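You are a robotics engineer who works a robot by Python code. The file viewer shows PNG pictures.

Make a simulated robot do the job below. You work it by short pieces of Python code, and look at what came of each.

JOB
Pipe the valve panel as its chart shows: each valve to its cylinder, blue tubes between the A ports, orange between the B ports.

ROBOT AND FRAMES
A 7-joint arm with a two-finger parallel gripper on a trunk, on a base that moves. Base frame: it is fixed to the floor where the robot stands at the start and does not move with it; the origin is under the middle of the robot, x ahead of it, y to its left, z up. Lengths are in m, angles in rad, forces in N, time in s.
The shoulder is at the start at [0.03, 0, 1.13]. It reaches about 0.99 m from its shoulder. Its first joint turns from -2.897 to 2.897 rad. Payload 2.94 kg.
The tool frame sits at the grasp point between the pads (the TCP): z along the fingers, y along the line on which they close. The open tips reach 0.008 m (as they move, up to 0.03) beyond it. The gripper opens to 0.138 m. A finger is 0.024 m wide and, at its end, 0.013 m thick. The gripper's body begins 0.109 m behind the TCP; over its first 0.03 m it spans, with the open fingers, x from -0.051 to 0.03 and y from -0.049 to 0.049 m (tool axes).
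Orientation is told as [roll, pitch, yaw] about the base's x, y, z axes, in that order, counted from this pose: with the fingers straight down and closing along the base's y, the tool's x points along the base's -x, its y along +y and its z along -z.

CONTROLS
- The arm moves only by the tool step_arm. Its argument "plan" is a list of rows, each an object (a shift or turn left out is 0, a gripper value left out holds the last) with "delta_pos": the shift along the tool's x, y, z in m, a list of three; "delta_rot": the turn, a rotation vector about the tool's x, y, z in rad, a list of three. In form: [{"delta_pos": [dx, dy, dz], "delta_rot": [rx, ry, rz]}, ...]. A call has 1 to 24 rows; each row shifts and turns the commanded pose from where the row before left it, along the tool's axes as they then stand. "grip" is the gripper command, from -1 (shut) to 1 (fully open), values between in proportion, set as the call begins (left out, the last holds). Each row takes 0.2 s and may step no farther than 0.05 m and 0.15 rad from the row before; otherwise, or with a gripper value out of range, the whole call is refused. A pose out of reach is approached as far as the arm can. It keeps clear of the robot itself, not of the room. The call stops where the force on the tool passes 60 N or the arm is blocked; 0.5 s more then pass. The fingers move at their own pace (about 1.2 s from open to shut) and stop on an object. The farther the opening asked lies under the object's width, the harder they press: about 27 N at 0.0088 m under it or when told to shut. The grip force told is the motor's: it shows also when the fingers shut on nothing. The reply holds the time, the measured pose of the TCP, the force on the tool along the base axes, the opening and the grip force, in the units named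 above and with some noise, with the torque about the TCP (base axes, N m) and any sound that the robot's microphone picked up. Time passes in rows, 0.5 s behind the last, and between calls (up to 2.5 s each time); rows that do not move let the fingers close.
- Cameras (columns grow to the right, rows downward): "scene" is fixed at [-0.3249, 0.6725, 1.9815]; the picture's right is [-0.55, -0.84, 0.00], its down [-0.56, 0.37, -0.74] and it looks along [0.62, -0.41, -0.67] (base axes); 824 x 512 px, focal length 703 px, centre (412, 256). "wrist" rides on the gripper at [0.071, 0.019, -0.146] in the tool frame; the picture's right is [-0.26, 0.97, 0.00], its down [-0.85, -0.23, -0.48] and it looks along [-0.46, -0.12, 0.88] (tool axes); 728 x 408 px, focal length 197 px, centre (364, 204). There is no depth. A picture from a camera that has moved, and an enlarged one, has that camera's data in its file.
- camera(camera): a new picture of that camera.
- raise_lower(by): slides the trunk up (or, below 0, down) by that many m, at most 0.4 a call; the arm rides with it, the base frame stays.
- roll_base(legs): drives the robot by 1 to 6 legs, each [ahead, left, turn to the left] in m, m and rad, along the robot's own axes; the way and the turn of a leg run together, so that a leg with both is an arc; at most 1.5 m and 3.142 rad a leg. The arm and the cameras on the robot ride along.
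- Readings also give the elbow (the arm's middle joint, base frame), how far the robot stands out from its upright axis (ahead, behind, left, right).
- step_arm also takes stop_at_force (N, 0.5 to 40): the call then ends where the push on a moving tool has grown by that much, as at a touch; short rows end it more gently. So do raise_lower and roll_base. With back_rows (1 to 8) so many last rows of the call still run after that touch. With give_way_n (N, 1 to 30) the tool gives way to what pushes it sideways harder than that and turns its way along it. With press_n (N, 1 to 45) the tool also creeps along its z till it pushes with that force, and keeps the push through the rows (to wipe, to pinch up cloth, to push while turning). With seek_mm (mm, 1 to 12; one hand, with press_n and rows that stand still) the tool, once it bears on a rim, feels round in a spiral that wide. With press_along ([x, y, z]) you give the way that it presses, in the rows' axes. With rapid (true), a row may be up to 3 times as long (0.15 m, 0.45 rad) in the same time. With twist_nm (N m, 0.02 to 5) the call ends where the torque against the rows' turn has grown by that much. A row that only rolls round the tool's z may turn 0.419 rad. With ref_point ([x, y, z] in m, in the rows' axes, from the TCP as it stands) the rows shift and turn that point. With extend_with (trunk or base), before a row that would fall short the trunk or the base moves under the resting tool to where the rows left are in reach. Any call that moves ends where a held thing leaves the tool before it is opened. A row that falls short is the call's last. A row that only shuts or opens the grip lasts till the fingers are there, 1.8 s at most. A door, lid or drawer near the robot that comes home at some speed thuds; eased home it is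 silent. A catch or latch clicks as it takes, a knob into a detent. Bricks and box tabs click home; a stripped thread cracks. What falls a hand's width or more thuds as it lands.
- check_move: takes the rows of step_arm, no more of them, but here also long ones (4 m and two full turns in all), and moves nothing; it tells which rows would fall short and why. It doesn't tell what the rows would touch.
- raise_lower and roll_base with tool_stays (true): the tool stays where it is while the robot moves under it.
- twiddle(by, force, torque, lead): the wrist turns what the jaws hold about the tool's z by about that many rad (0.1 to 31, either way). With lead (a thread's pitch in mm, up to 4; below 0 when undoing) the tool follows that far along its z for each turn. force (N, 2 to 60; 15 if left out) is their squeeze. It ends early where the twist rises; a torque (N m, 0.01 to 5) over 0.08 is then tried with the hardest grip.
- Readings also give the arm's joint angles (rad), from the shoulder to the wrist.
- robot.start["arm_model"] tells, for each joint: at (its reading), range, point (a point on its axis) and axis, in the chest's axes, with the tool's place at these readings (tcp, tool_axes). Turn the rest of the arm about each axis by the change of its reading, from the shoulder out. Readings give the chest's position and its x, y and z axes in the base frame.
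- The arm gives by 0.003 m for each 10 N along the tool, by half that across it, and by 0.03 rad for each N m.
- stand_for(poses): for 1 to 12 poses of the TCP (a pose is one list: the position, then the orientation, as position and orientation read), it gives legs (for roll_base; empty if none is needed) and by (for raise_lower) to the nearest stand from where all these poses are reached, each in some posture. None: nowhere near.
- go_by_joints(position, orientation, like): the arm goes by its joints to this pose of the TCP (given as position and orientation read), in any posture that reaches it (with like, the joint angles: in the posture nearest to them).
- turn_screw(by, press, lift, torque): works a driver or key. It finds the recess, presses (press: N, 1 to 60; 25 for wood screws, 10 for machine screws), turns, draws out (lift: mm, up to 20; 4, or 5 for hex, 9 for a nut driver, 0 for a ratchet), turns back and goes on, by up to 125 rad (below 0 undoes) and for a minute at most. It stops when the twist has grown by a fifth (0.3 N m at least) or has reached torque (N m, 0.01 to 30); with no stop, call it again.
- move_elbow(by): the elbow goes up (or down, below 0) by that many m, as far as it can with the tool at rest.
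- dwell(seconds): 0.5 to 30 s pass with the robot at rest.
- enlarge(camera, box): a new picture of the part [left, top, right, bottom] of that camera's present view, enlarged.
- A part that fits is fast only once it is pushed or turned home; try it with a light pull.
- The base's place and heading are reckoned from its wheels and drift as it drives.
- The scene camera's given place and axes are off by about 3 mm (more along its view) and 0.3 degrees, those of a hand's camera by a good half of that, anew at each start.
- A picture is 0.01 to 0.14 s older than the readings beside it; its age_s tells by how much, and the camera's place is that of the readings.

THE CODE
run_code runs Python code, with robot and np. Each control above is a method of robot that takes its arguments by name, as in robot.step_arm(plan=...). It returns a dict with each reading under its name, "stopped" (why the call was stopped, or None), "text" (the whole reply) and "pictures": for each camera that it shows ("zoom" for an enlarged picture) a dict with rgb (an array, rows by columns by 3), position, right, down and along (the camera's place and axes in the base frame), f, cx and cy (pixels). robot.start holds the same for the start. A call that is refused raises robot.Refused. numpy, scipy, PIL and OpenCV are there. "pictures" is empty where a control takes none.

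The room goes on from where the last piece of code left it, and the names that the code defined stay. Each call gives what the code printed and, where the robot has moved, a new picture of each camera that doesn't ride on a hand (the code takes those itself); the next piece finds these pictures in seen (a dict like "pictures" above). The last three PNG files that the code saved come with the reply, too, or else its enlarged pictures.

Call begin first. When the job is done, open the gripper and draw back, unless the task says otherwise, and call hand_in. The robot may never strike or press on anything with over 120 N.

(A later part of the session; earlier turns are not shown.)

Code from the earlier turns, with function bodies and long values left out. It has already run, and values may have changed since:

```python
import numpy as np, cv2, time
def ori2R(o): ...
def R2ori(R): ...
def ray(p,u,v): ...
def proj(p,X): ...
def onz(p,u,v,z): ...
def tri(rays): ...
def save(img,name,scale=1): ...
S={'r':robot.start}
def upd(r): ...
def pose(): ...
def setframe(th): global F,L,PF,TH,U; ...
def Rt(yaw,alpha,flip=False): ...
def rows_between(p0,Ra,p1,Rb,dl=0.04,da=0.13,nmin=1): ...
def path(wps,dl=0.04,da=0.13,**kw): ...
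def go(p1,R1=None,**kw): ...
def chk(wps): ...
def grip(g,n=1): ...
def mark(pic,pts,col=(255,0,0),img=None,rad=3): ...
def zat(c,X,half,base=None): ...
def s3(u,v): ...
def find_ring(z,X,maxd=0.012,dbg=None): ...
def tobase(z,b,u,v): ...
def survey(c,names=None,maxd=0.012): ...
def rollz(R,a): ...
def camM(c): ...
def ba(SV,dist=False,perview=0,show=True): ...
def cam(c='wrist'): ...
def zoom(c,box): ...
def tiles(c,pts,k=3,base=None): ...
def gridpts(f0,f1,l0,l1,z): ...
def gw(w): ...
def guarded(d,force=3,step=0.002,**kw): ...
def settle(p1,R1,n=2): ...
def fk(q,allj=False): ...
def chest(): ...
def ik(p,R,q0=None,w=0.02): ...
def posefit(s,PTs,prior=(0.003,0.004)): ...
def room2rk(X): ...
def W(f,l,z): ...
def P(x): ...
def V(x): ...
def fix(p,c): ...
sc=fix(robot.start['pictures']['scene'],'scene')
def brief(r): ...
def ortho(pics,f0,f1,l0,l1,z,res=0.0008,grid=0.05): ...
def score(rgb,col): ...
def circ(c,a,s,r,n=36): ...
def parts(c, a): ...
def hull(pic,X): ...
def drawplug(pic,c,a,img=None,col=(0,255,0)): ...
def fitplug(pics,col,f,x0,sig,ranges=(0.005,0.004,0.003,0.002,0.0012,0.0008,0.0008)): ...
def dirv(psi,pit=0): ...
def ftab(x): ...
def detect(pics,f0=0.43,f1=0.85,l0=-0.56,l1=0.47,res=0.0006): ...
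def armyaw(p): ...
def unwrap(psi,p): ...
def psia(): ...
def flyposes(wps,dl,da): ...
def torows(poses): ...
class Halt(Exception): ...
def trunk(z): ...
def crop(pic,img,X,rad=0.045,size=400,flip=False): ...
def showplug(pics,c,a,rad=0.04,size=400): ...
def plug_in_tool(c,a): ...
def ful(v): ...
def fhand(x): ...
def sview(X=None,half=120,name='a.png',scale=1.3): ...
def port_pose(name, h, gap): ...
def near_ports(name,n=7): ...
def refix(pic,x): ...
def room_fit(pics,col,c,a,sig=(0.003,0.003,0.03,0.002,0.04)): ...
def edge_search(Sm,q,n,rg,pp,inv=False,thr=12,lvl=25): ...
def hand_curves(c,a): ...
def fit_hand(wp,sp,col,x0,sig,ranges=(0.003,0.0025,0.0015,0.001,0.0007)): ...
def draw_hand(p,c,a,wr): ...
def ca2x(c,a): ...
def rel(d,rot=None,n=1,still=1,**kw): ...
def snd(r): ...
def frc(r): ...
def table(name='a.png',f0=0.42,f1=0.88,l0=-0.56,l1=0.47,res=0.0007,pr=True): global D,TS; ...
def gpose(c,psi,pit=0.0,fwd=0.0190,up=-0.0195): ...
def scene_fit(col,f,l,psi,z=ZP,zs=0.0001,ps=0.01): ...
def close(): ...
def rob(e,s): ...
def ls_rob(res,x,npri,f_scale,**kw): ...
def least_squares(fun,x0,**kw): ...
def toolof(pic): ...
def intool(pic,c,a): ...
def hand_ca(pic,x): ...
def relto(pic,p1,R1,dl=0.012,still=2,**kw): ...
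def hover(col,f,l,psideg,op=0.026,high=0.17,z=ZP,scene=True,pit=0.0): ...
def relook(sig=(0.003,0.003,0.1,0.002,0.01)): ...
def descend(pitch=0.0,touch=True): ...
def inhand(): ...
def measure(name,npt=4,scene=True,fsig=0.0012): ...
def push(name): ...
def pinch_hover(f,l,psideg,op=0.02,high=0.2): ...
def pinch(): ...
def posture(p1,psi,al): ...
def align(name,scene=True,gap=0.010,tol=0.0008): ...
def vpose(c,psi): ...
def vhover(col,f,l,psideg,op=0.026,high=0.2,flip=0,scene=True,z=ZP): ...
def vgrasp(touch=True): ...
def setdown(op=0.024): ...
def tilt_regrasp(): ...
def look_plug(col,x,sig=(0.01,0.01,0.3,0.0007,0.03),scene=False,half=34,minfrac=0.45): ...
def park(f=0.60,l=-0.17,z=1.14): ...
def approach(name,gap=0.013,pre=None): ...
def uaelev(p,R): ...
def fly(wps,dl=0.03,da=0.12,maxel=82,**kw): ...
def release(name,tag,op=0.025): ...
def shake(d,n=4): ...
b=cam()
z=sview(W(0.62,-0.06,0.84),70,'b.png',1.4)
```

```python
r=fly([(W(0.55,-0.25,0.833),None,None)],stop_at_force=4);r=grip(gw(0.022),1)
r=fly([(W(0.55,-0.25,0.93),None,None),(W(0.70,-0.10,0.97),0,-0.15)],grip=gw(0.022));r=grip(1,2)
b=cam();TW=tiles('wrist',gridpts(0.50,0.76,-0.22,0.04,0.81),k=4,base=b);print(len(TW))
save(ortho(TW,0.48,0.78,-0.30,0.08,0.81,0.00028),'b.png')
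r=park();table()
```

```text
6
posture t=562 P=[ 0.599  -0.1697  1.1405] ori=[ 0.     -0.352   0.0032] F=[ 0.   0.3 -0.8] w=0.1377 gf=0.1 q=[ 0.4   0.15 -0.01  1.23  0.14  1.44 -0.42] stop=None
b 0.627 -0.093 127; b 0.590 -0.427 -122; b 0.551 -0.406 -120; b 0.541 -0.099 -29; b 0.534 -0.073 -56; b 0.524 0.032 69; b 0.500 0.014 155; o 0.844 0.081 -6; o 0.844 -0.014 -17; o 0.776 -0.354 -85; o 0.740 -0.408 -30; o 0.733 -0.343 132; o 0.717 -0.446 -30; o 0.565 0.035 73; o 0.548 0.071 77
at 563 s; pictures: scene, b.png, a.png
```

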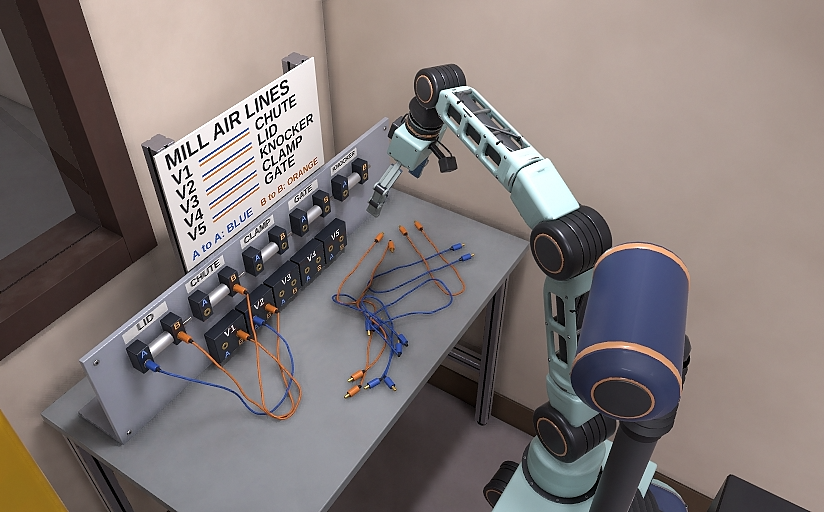

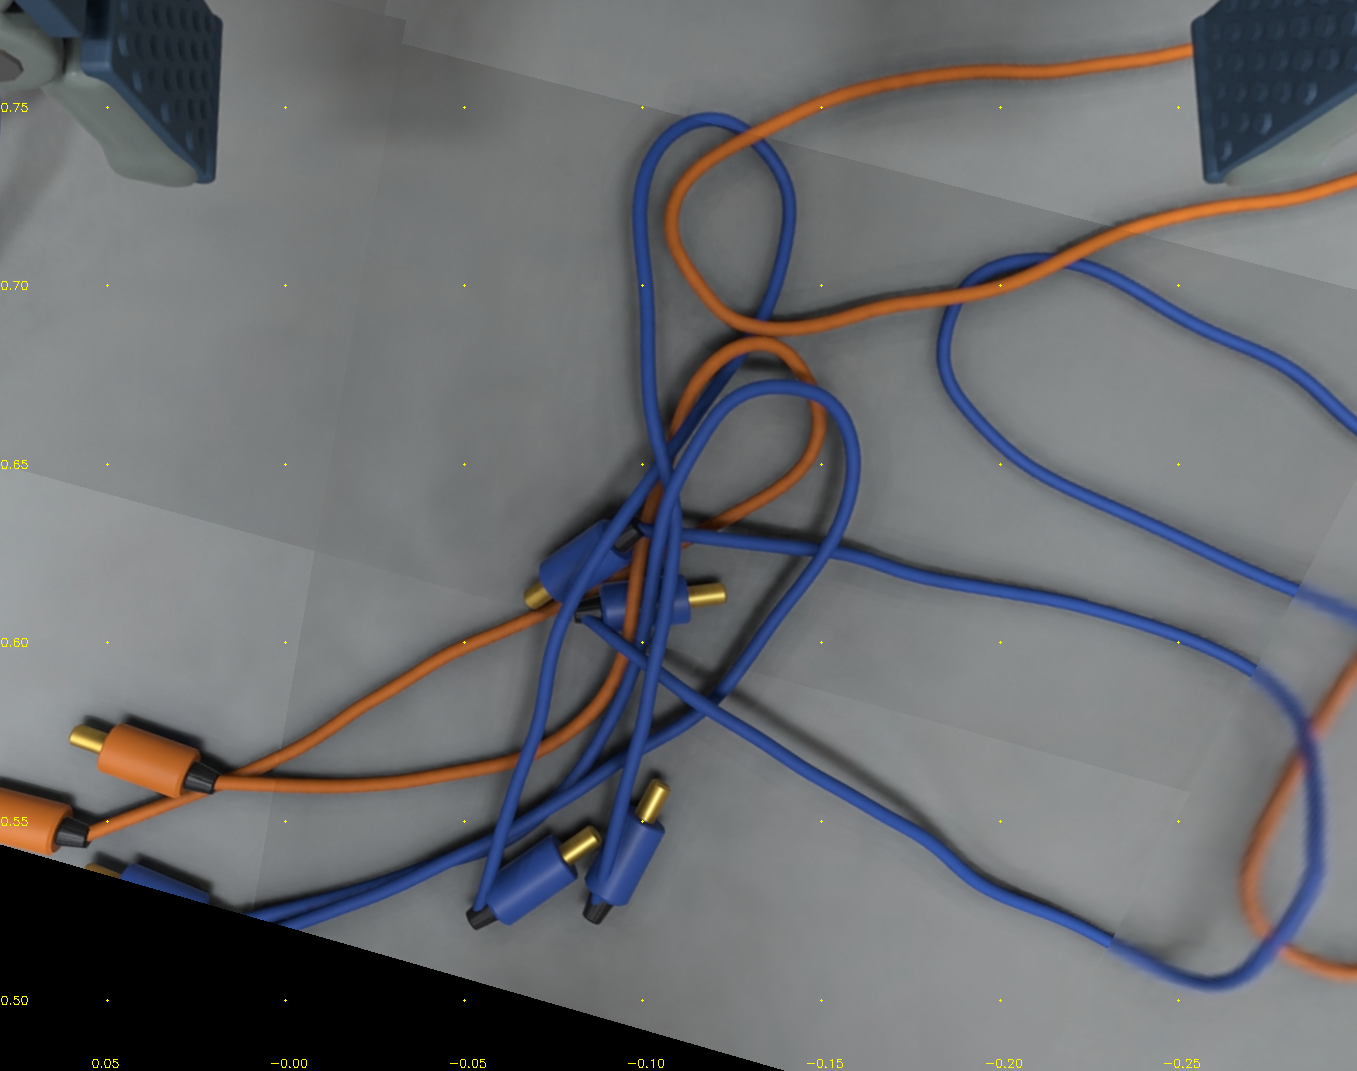

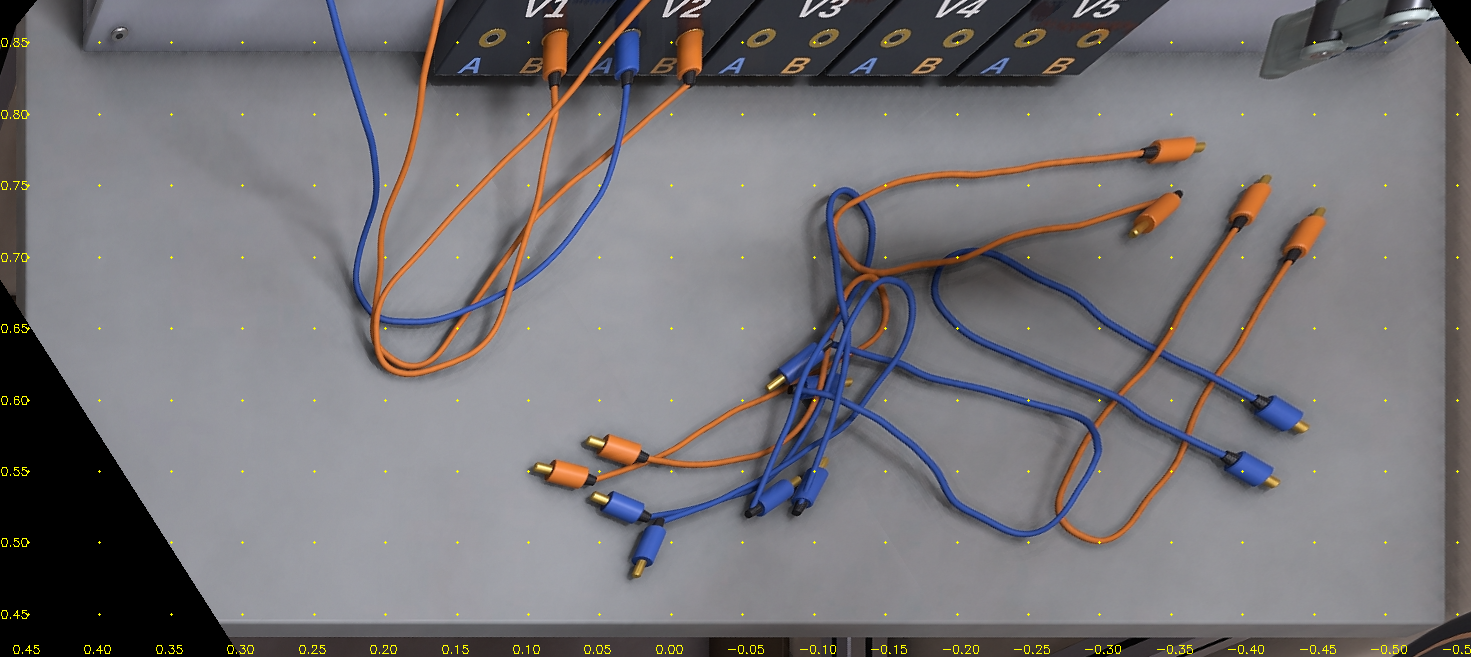

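```python
trunk(1.06)
r=fly([(W(0.66,-0.16,1.08),np.radians(-82),0.0)],grip=gw(0.018))
ps=np.radians(-82)
r=fly([(W(0.72,-0.162,0.93),ps,0.0)],dl=0.015)
r=fly([(W(0.753,-0.162,0.875),ps,0.0)],dl=0.006,stop_at_force=4);r=upd(robot.dwell(seconds=0.5));print(brief(r))
def pinch_view(f,l,op,zz=0.803):
    b=cam();z=zat('wrist',W(f,l,zz),50,b);p,R=toolof(b)
    pts=[p+R@np.array([x,y,0])-U*(p[2]-zz) for x in(-.012,.012) for y in(-op/2,op/2)]
    return crop(z,mark(z,pts),W(f,l,zz),0.06,600,True)
z=zat('scene',W(0.76,-0.16,0.92),70)
save(pinch_view(0.753,-0.162,0.018,0.81),'a.png');save(z['rgb'],'b.png')
```

```text
t=574 P=[ 0.7522 -0.1621  0.8752] ori=[ 0.004  -0.002  -1.4308] F=[-0.3  0.7  0.4] w=0.0181 gf=0.0 q=[ 0.19  0.96 -0.12  0.97  0.1   1.21  1.13] stop=None
at 574 s; pictures: scene, a.png, b.png
```

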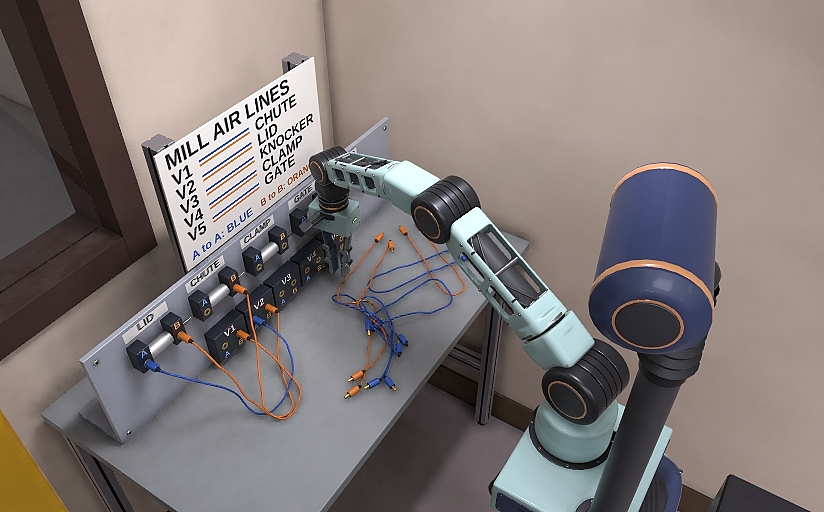

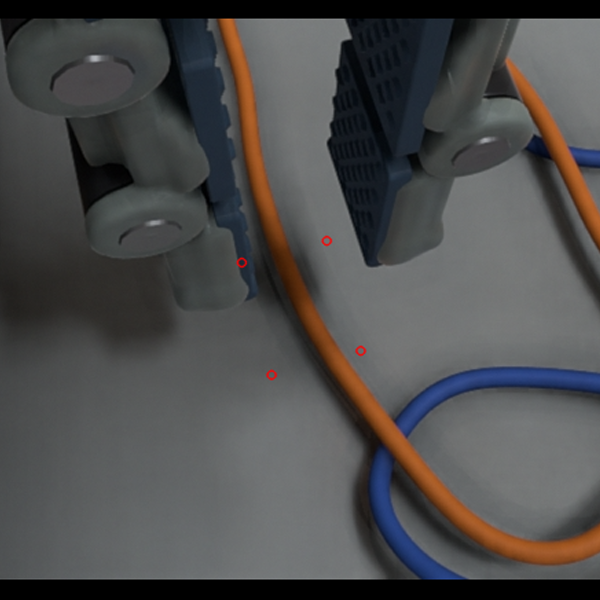

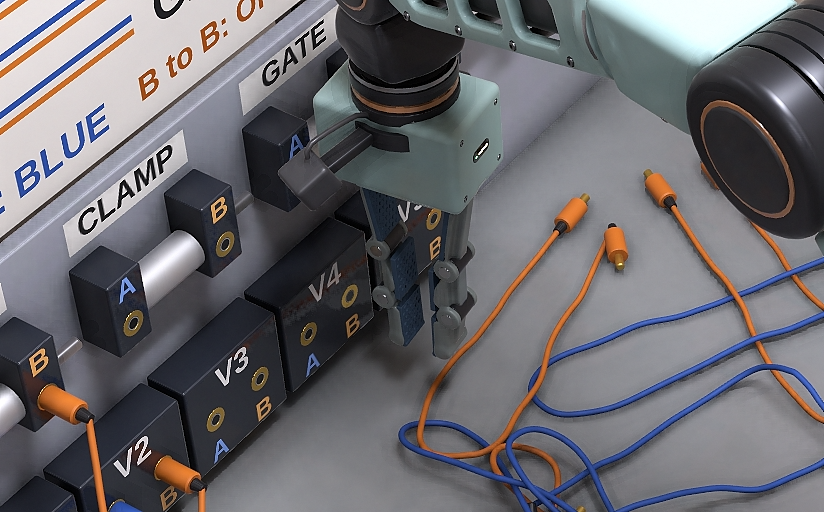

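```python
pinch()
r=fly([(W(0.75,-0.18,0.845),None,None),(W(0.735,-0.22,0.88),np.radians(-80),0.05),(W(0.72,-0.25,0.98),np.radians(-60),0.3)],dl=0.01);print(brief(r))
z=sview(W(0.68,-0.2,0.86),65,'a.png',1.1)
r=fly([(W(0.71,-0.26,1.12),np.radians(-40),0.45)],dl=0.012);trunk(1.20);r=upd(robot.dwell(seconds=2));print(brief(r))
z=sview(W(0.68,-0.2,0.92),85,'b.png',1.1)
```

```text
touch [ 0.7524 -0.1608  0.8287]
w 0.0028 26.8 [ 0.2 -0.5  0.3]
t=584 P=[ 0.7217 -0.2509  0.9797] ori=[ 0.002  -0.292  -1.0488] F=[-0.   0.2  0.3] w=0.0028 gf=27.2 q=[ 0.21  0.67 -0.17  1.24 -0.1   1.02  0.75] stop=None
t=591 P=[ 0.7091 -0.2596  1.2604] ori=[-0.003  -0.45   -0.6998] F=[ 0.5 -0.1  0.3] w=0.0028 gf=26.6 q=[ 0.29  0.43 -0.09  1.26 -0.13  1.03  0.38] stop=None
at 591 s; pictures: scene, a.png, b.png
```

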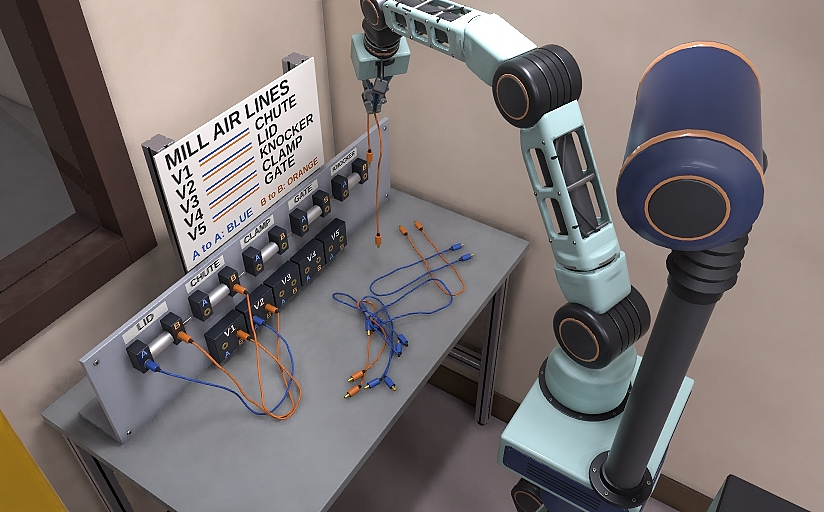

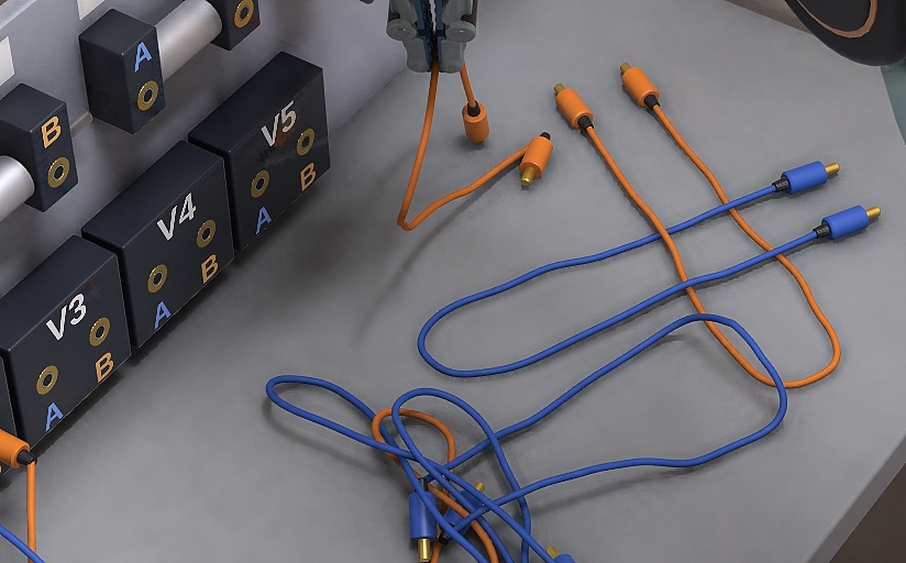

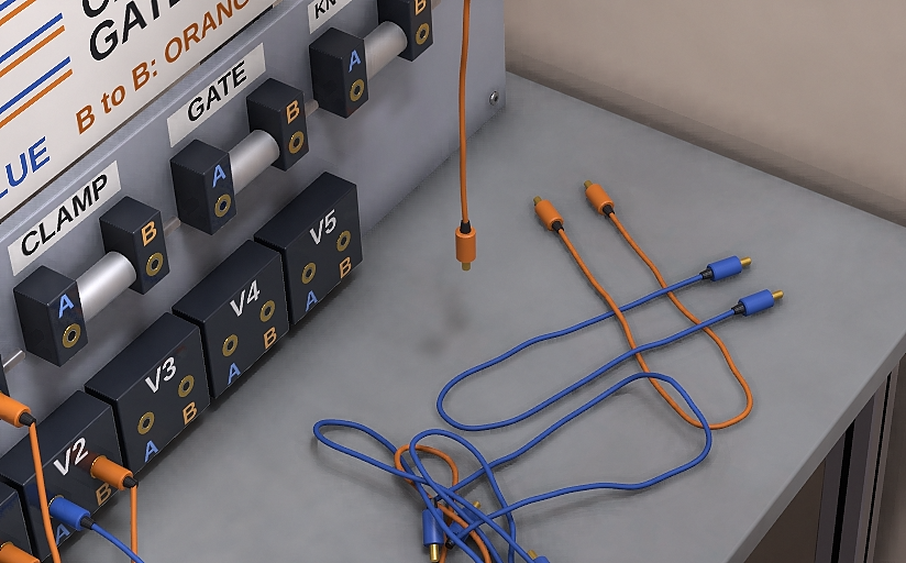

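```python
for z in(0.85,0.88,0.91):print(z,P(onz(sc,378,247,z)))
r=fly([(W(0.60,-0.10,1.30),np.radians(-10),0.2),(W(0.54,0.20,1.30),np.radians(30),0.1),(W(0.56,0.385,1.28),np.radians(40),0.15),(W(0.645,0.385,1.23),np.radians(40),0.25)],dl=0.012,da=0.05)
r=upd(robot.dwell(seconds=4));print(brief(r))
z=sview(W(0.62,0.33,0.92),100,'a.png',1.0)
```

```text
0.85 [ 0.7283 -0.2798  0.85  ]
0.88 [ 0.7084 -0.2526  0.88  ]
0.91 [ 0.6885 -0.2253  0.91  ]
t=610 P=[0.6439 0.3838 1.23  ] ori=[-0.002  -0.25    0.7022] F=[-0.3 -0.3  0.1] w=0.0028 gf=26.9 q=[-0.4   0.63  0.43  1.02 -0.26  1.29  0.06] stop=None
at 610 s; pictures: scene, a.png
```

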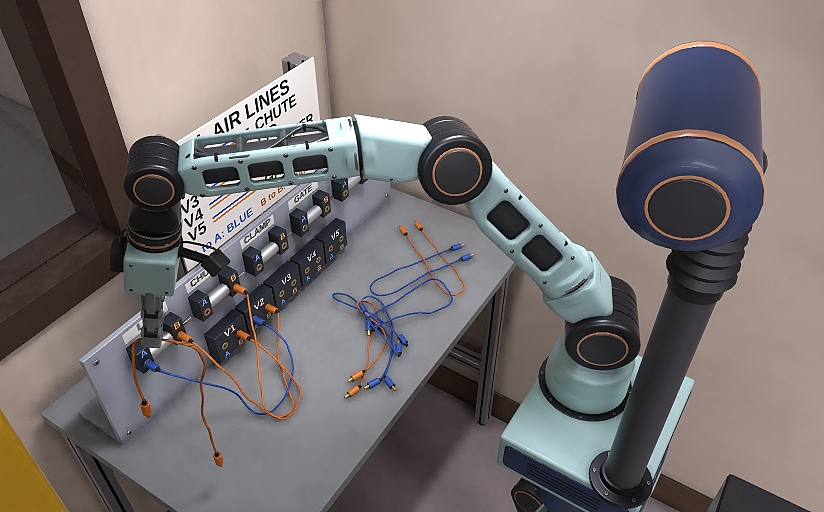

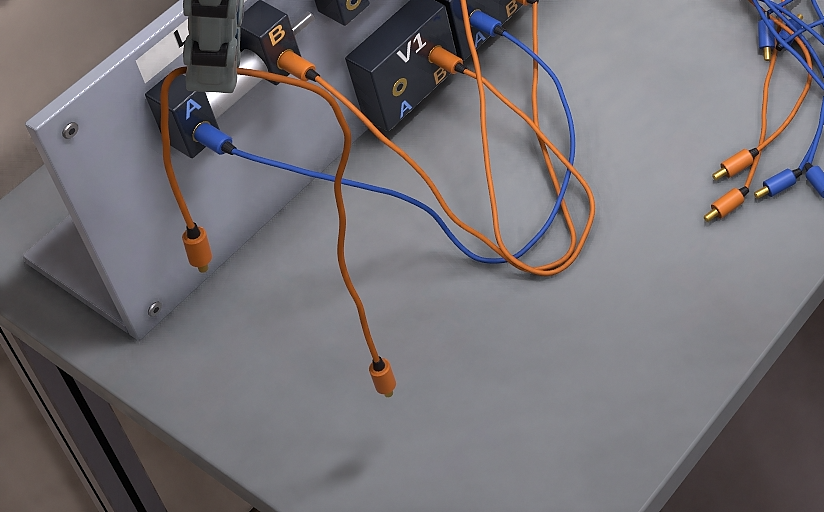

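```python
r=fly([(W(0.66,0.39,1.165),np.radians(40),0.25),(W(0.58,0.37,1.11),np.radians(55),0.15),(W(0.51,0.33,1.02),np.radians(80),0.05),(W(0.51,0.31,0.975),np.radians(90),0.0),(W(0.51,0.25,0.91),np.radians(90),0.0),(W(0.51,0.21,0.845),np.radians(90),0.0)],dl=0.01,da=0.05)
print(brief(r));b=cam();save(np.rot90(b['rgb'],2),'w.png',1.3)
z=sview(W(0.56,0.28,0.85),70,'a.png',1.0)
```

```text
t=622 P=[0.512  0.2103 0.8486] ori=[0.005  0.005  1.5722] F=[0.2 0.6 0.5] w=0.0028 gf=26.6 q=[-0.19  0.83  0.38  1.95 -0.64  0.48 -0.55] stop=None
at 622 s; pictures: scene, w.png, a.png
```

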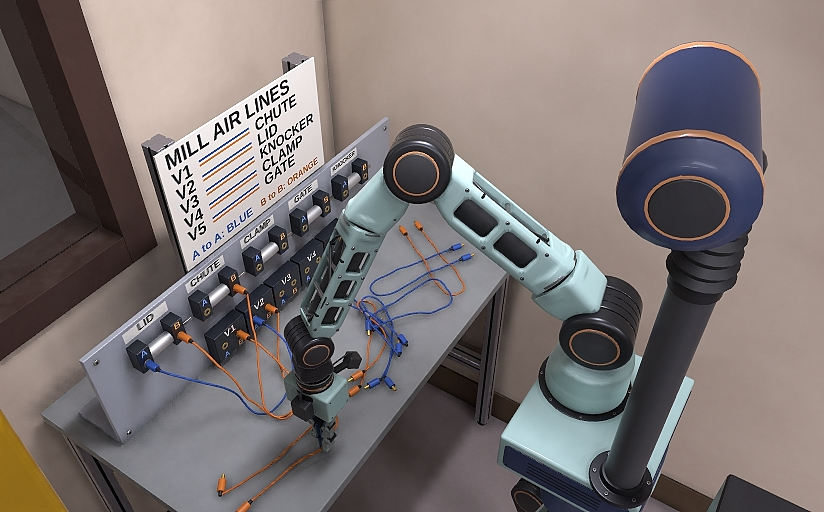

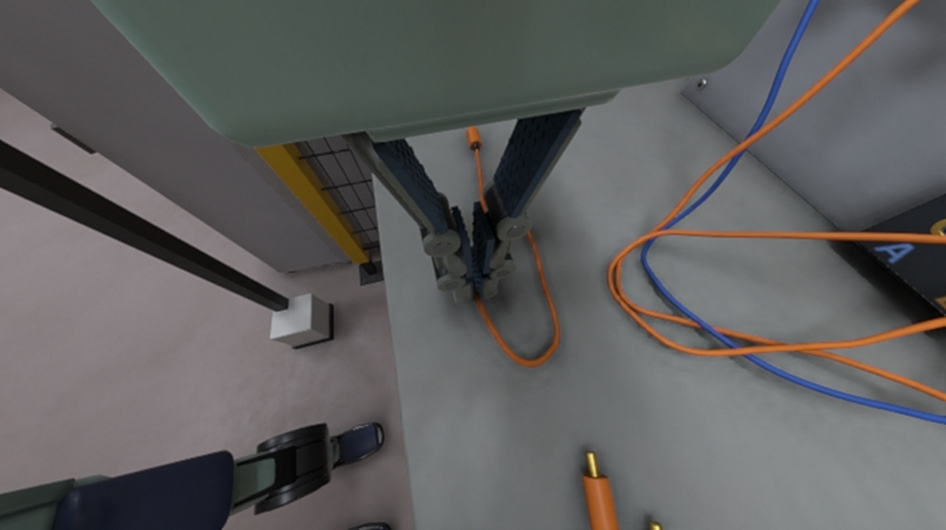

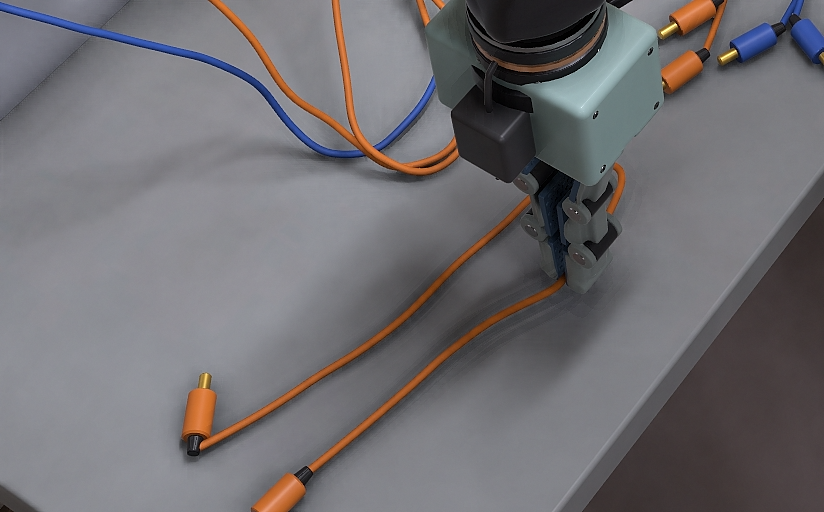

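```python
r=fly([(W(0.515,0.19,0.84),None,None)],dl=0.006);r=fly([(W(0.515,0.19,0.831),None,None)],stop_at_force=4);r=grip(gw(0.022),1)
r=fly([(W(0.515,0.19,0.95),None,None),(W(0.60,0.0,1.25),0.3,0.3)]);trunk(1.02);r=park();table()
z=zoom('scene',[345,300,425,370]);save(z['rgb'],'b.png',1.4)
```

```text
posture t=632 P=[ 0.5996 -0.1691  1.1418] ori=[ 0.003  -0.349  -0.0028] F=[-0.1  0.4  0.1] w=0.0220 gf=0.1 q=[ 0.52  0.11  0.12  1.5   0.13  1.22 -0.43] stop=None
b 0.590 -0.426 -122; b 0.551 -0.406 -120; b 0.541 -0.099 -29; b 0.534 -0.073 -56; b 0.524 0.032 68; b 0.500 0.014 155; o 0.844 0.081 -4; o 0.844 -0.014 -18; o 0.740 -0.408 -29; o 0.717 -0.446 -30; o 0.626 0.365 -21; o 0.565 0.035 72; o 0.564 0.365 83; o 0.548 0.071 76
at 632 s; pictures: scene, a.png, b.png
```

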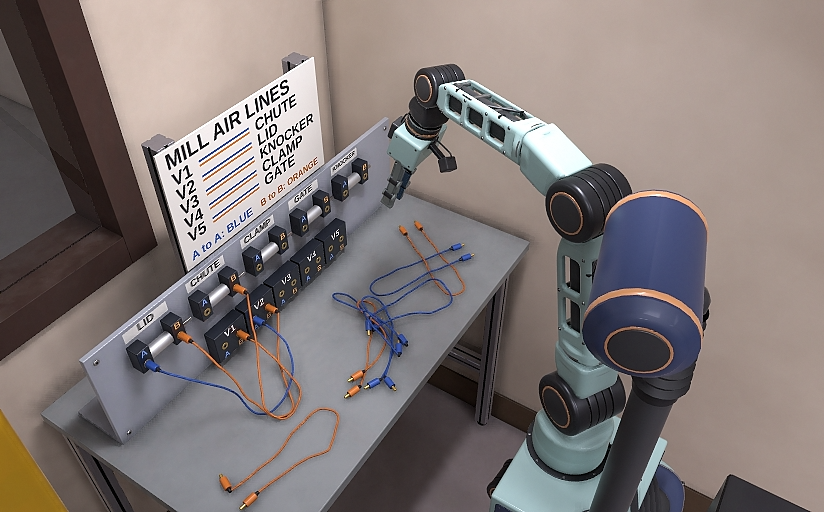

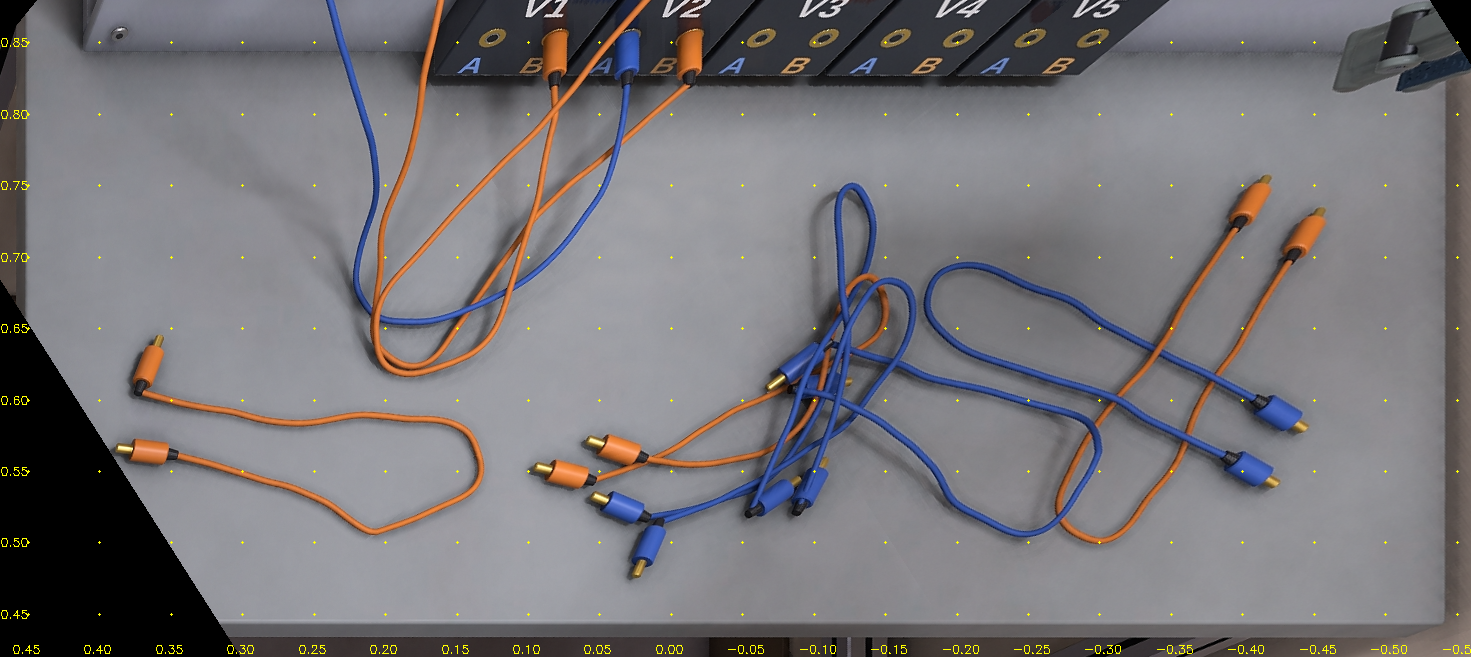

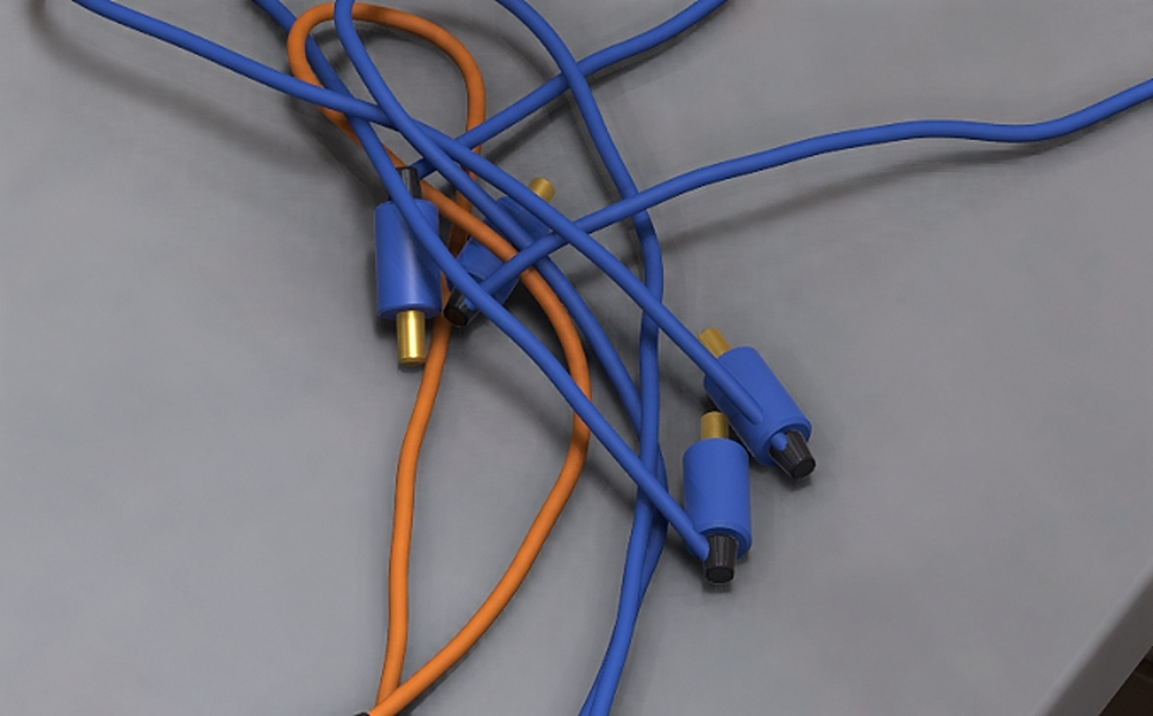

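```python
r=fly([(W(0.705,-0.10,1.02),0,0.0),(W(0.705,-0.10,0.905),0,0.0)],grip=gw(0.022));r=upd(robot.dwell(seconds=0.5));print(brief(r))
b=cam();zw=zat('wrist',W(0.705,-0.11,0.82),50,b);zs=zat('scene',W(0.705,-0.11,0.82),43)
ims=[]
for zz in(0.81,0.825,0.84):
    ims.append(np.vstack([ortho([p],0.64,0.77,-0.17,-0.05,zz,0.0003,0.02) for p in(zw,zs)]))
save(np.hstack(ims),'a.png')
```

```text
t=635 P=[ 0.7056 -0.1028  0.9005] ori=[-0.001  -0.003  -0.0008] F=[ 0.2 -0.2  0. ] w=0.0220 gf=0.1 q=[ 0.19  0.7   0.04  1.26 -0.03  1.18 -0.16] stop=None
at 635 s; pictures: scene, a.png
```

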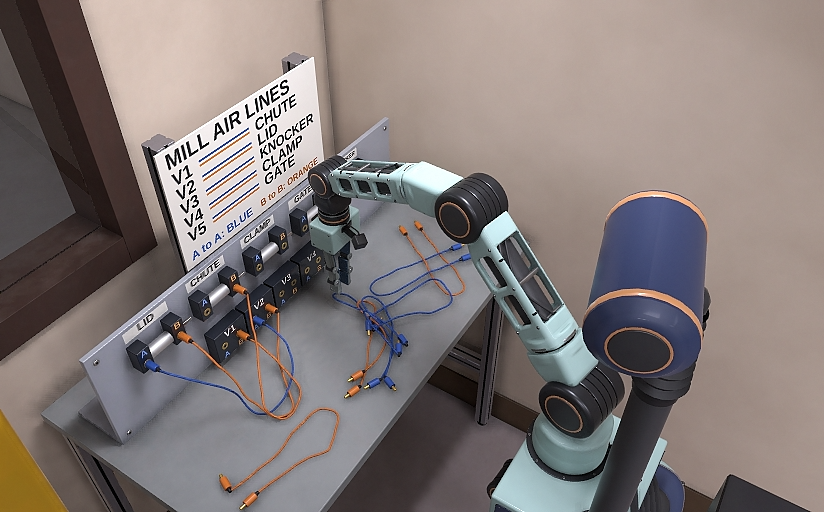

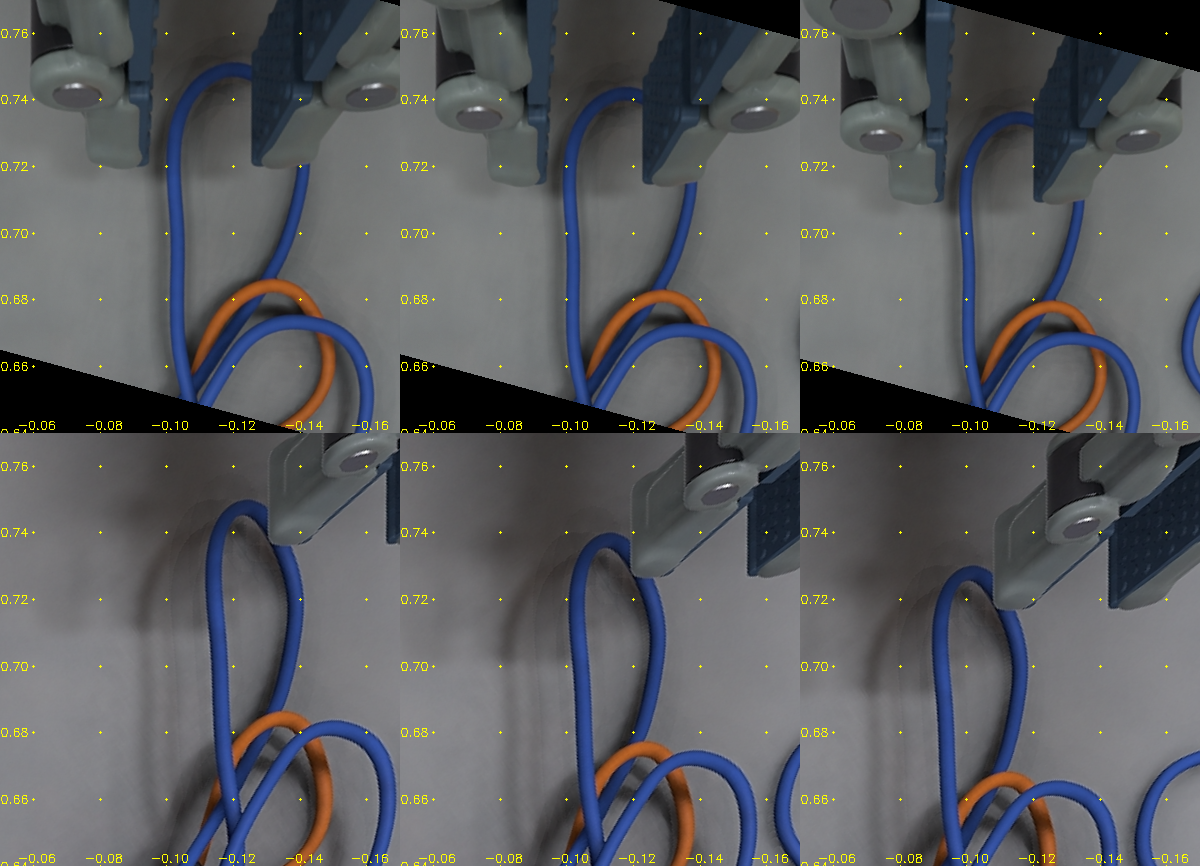

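```python
p,R=toolof(b);relto(b,W(0.703,-0.101,0.848),Rt(0,0),stop_at_force=4)
r=grip(-1,1);r=grip(-1,1);print(r['grip_width'])
r=fly([(W(0.72,-0.09,0.89),0,0.1),(W(0.74,-0.07,0.95),0,0.25)],dl=0.006);print(brief(r))
z=sview(W(0.63,-0.08,0.85),55,'a.png',1.5)
```

```text
0.0028
t=643 P=[ 0.7392 -0.07    0.952 ] ori=[-0.001  -0.248   0.0002] F=[0.2 0.5 0.1] w=0.0028 gf=26.5 q=[ 0.16  0.55  0.06  1.39 -0.    0.96 -0.12] stop=None
at 643 s; pictures: scene, a.png
```

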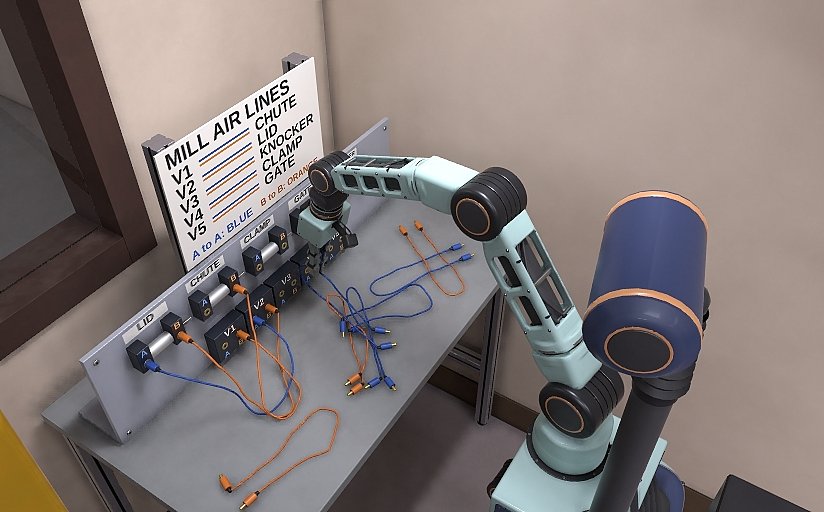

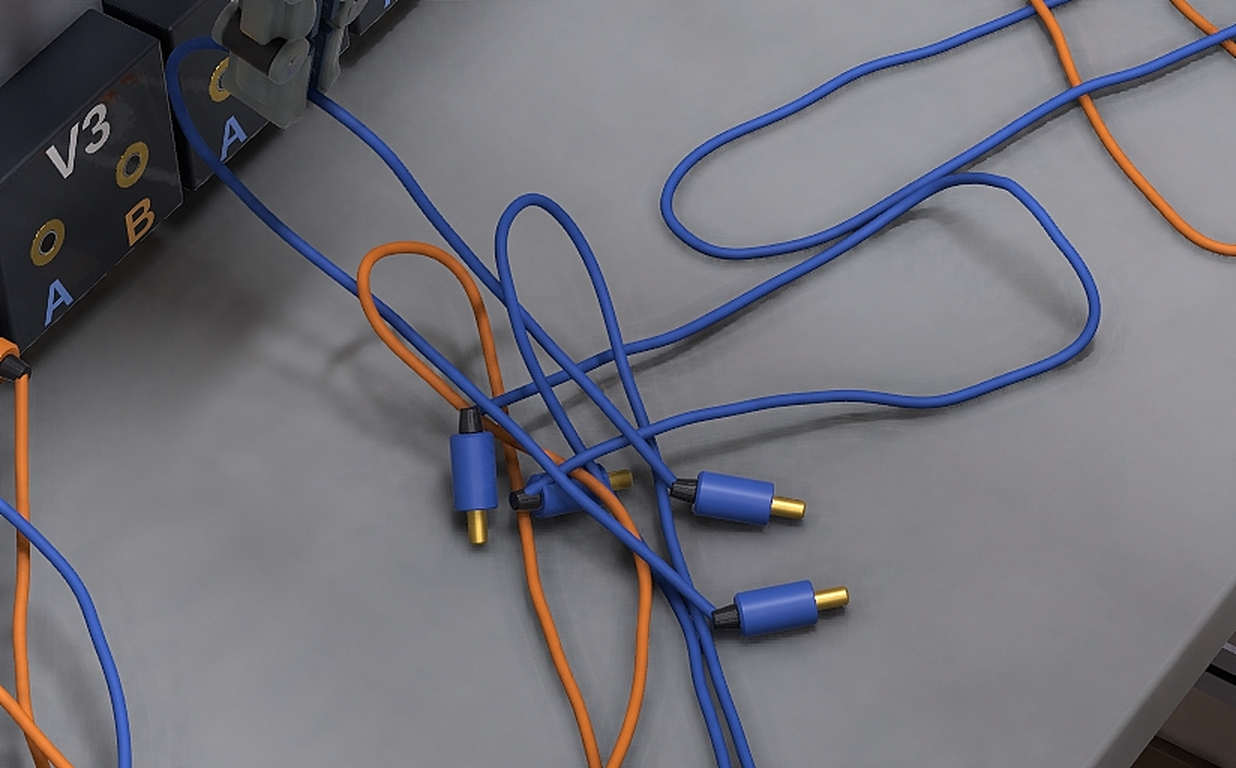

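```python
r=fly([(W(0.68,-0.065,1.0),0,0.2),(W(0.645,-0.065,1.04),0,0.2)],dl=0.006);print(brief(r))
z=sview(W(0.63,-0.06,0.87),55,'a.png',1.2)
r=fly([(W(0.64,-0.06,1.10),0,0.2)],dl=0.006);print(brief(r))
z=sview(W(0.63,-0.06,0.87),55,'b.png',1.2)
```

```text
t=648 P=[ 0.6468 -0.0651  1.0365] ori=[ 0.003  -0.203   0.0002] F=[-0.7 -1.   0.8] w=0.0028 gf=27.4 q=[ 0.18  0.27  0.06  1.55  0.02  1.12 -0.14] stop=None
t=651 P=[ 0.6383 -0.0601  1.104 ] ori=[-0.002  -0.206   0.0002] F=[ 0.3  0.3 -1.2] w=0.0028 gf=26.8 q=[ 0.17  0.23  0.06  1.42  0.01  1.28 -0.12] stop=None
at 651 s; pictures: scene, a.png, b.png
```

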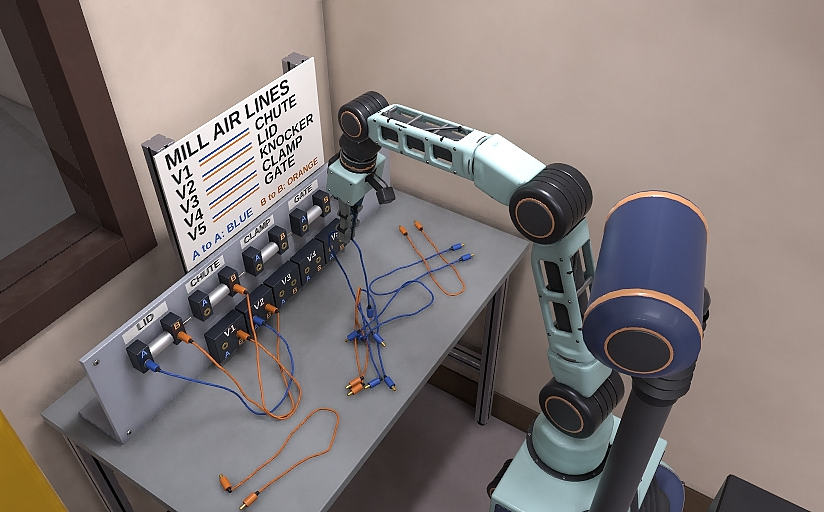

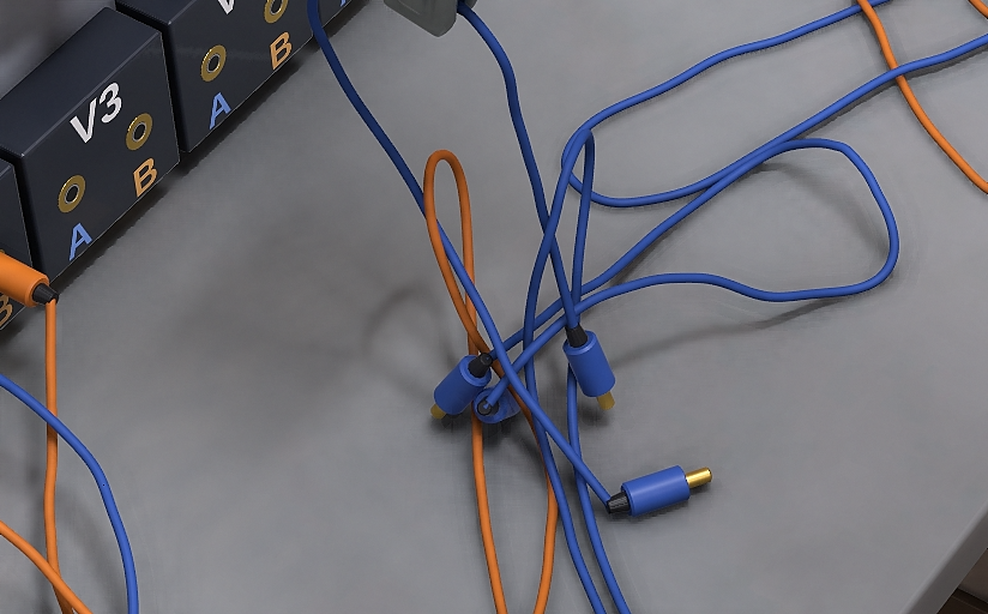

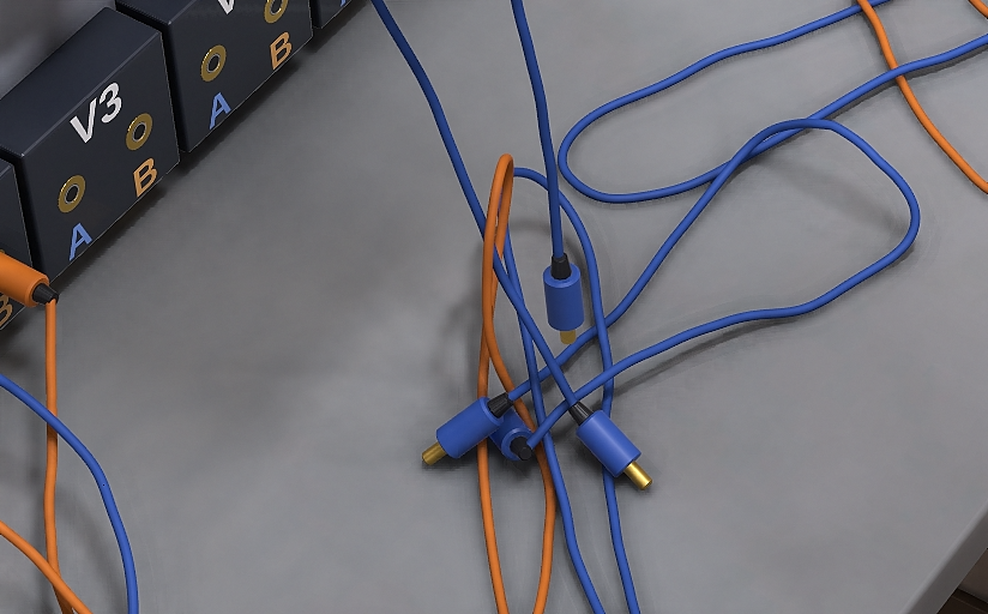

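```python
r=fly([(W(0.615,-0.085,1.15),0,0.2)],dl=0.006)
z=sview(W(0.62,-0.07,0.87),55,'a.png',1.1)
r=fly([(W(0.61,-0.09,1.21),0,0.2)],dl=0.006);print(brief(r))
z=sview(W(0.62,-0.07,0.87),55,'b.png',1.1)
```

```text
t=658 P=[ 0.6093 -0.0903  1.2087] ori=[ 0.     -0.2     0.0012] F=[ 0.3  0.5 -0.1] w=0.0028 gf=26.2 q=[ 0.22  0.22  0.03  1.13  0.03  1.59 -0.2 ] stop=None
at 658 s; pictures: scene, a.png, b.png
```

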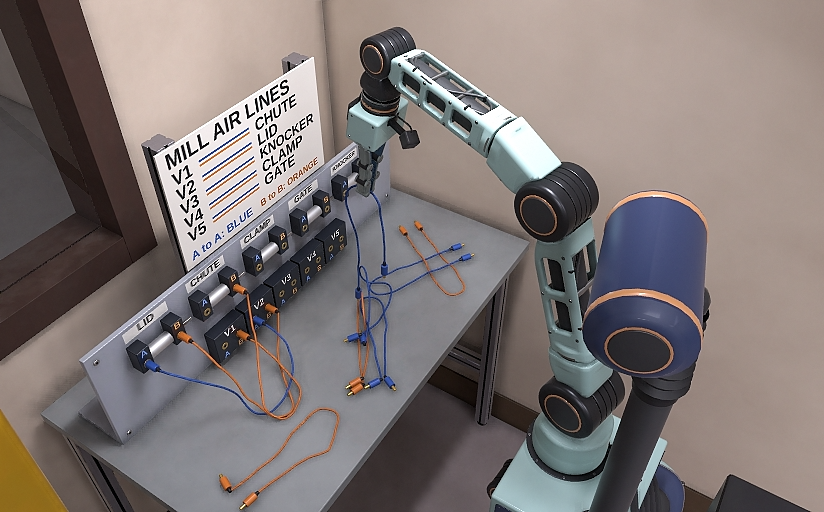

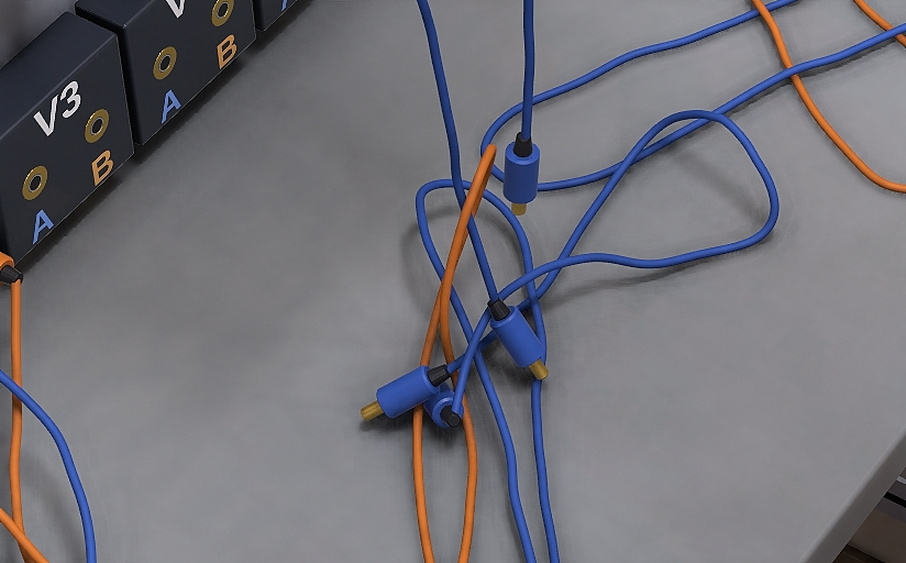

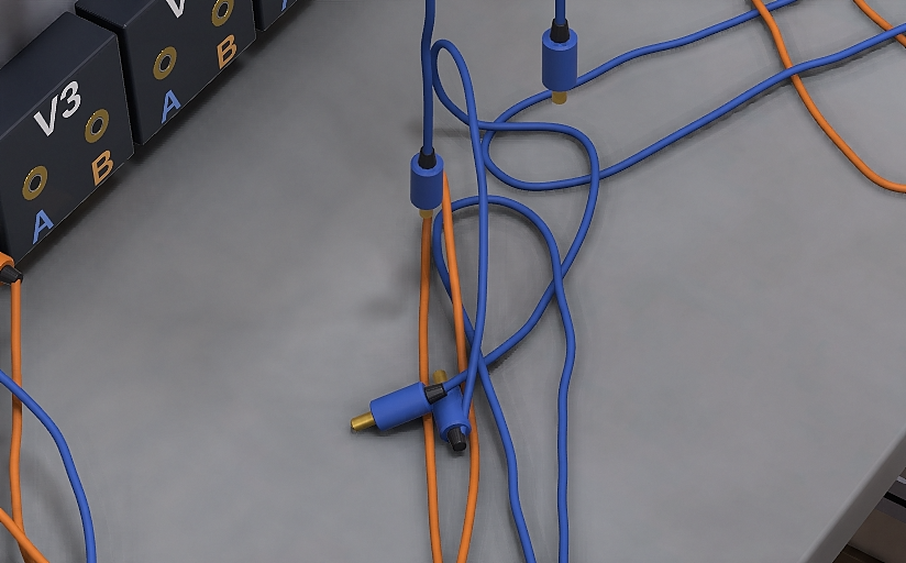

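```python
r=upd(robot.dwell(seconds=2))
z=sview(W(0.62,-0.10,0.87),65,'a.png',1.2)
trunk(1.10);r=upd(robot.dwell(seconds=2));print(brief(r))
z=sview(W(0.62,-0.10,0.87),65,'b.png',1.2)
```

```text
t=666 P=[ 0.6101 -0.0899  1.2875] ori=[ 0.     -0.202   0.0012] F=[ 0.6 -0.2 -0.8] w=0.0028 gf=27.1 q=[ 0.24  0.22  0.06  1.14  0.02  1.59 -0.19] stop=None
at 666 s; pictures: scene, a.png, b.png
```

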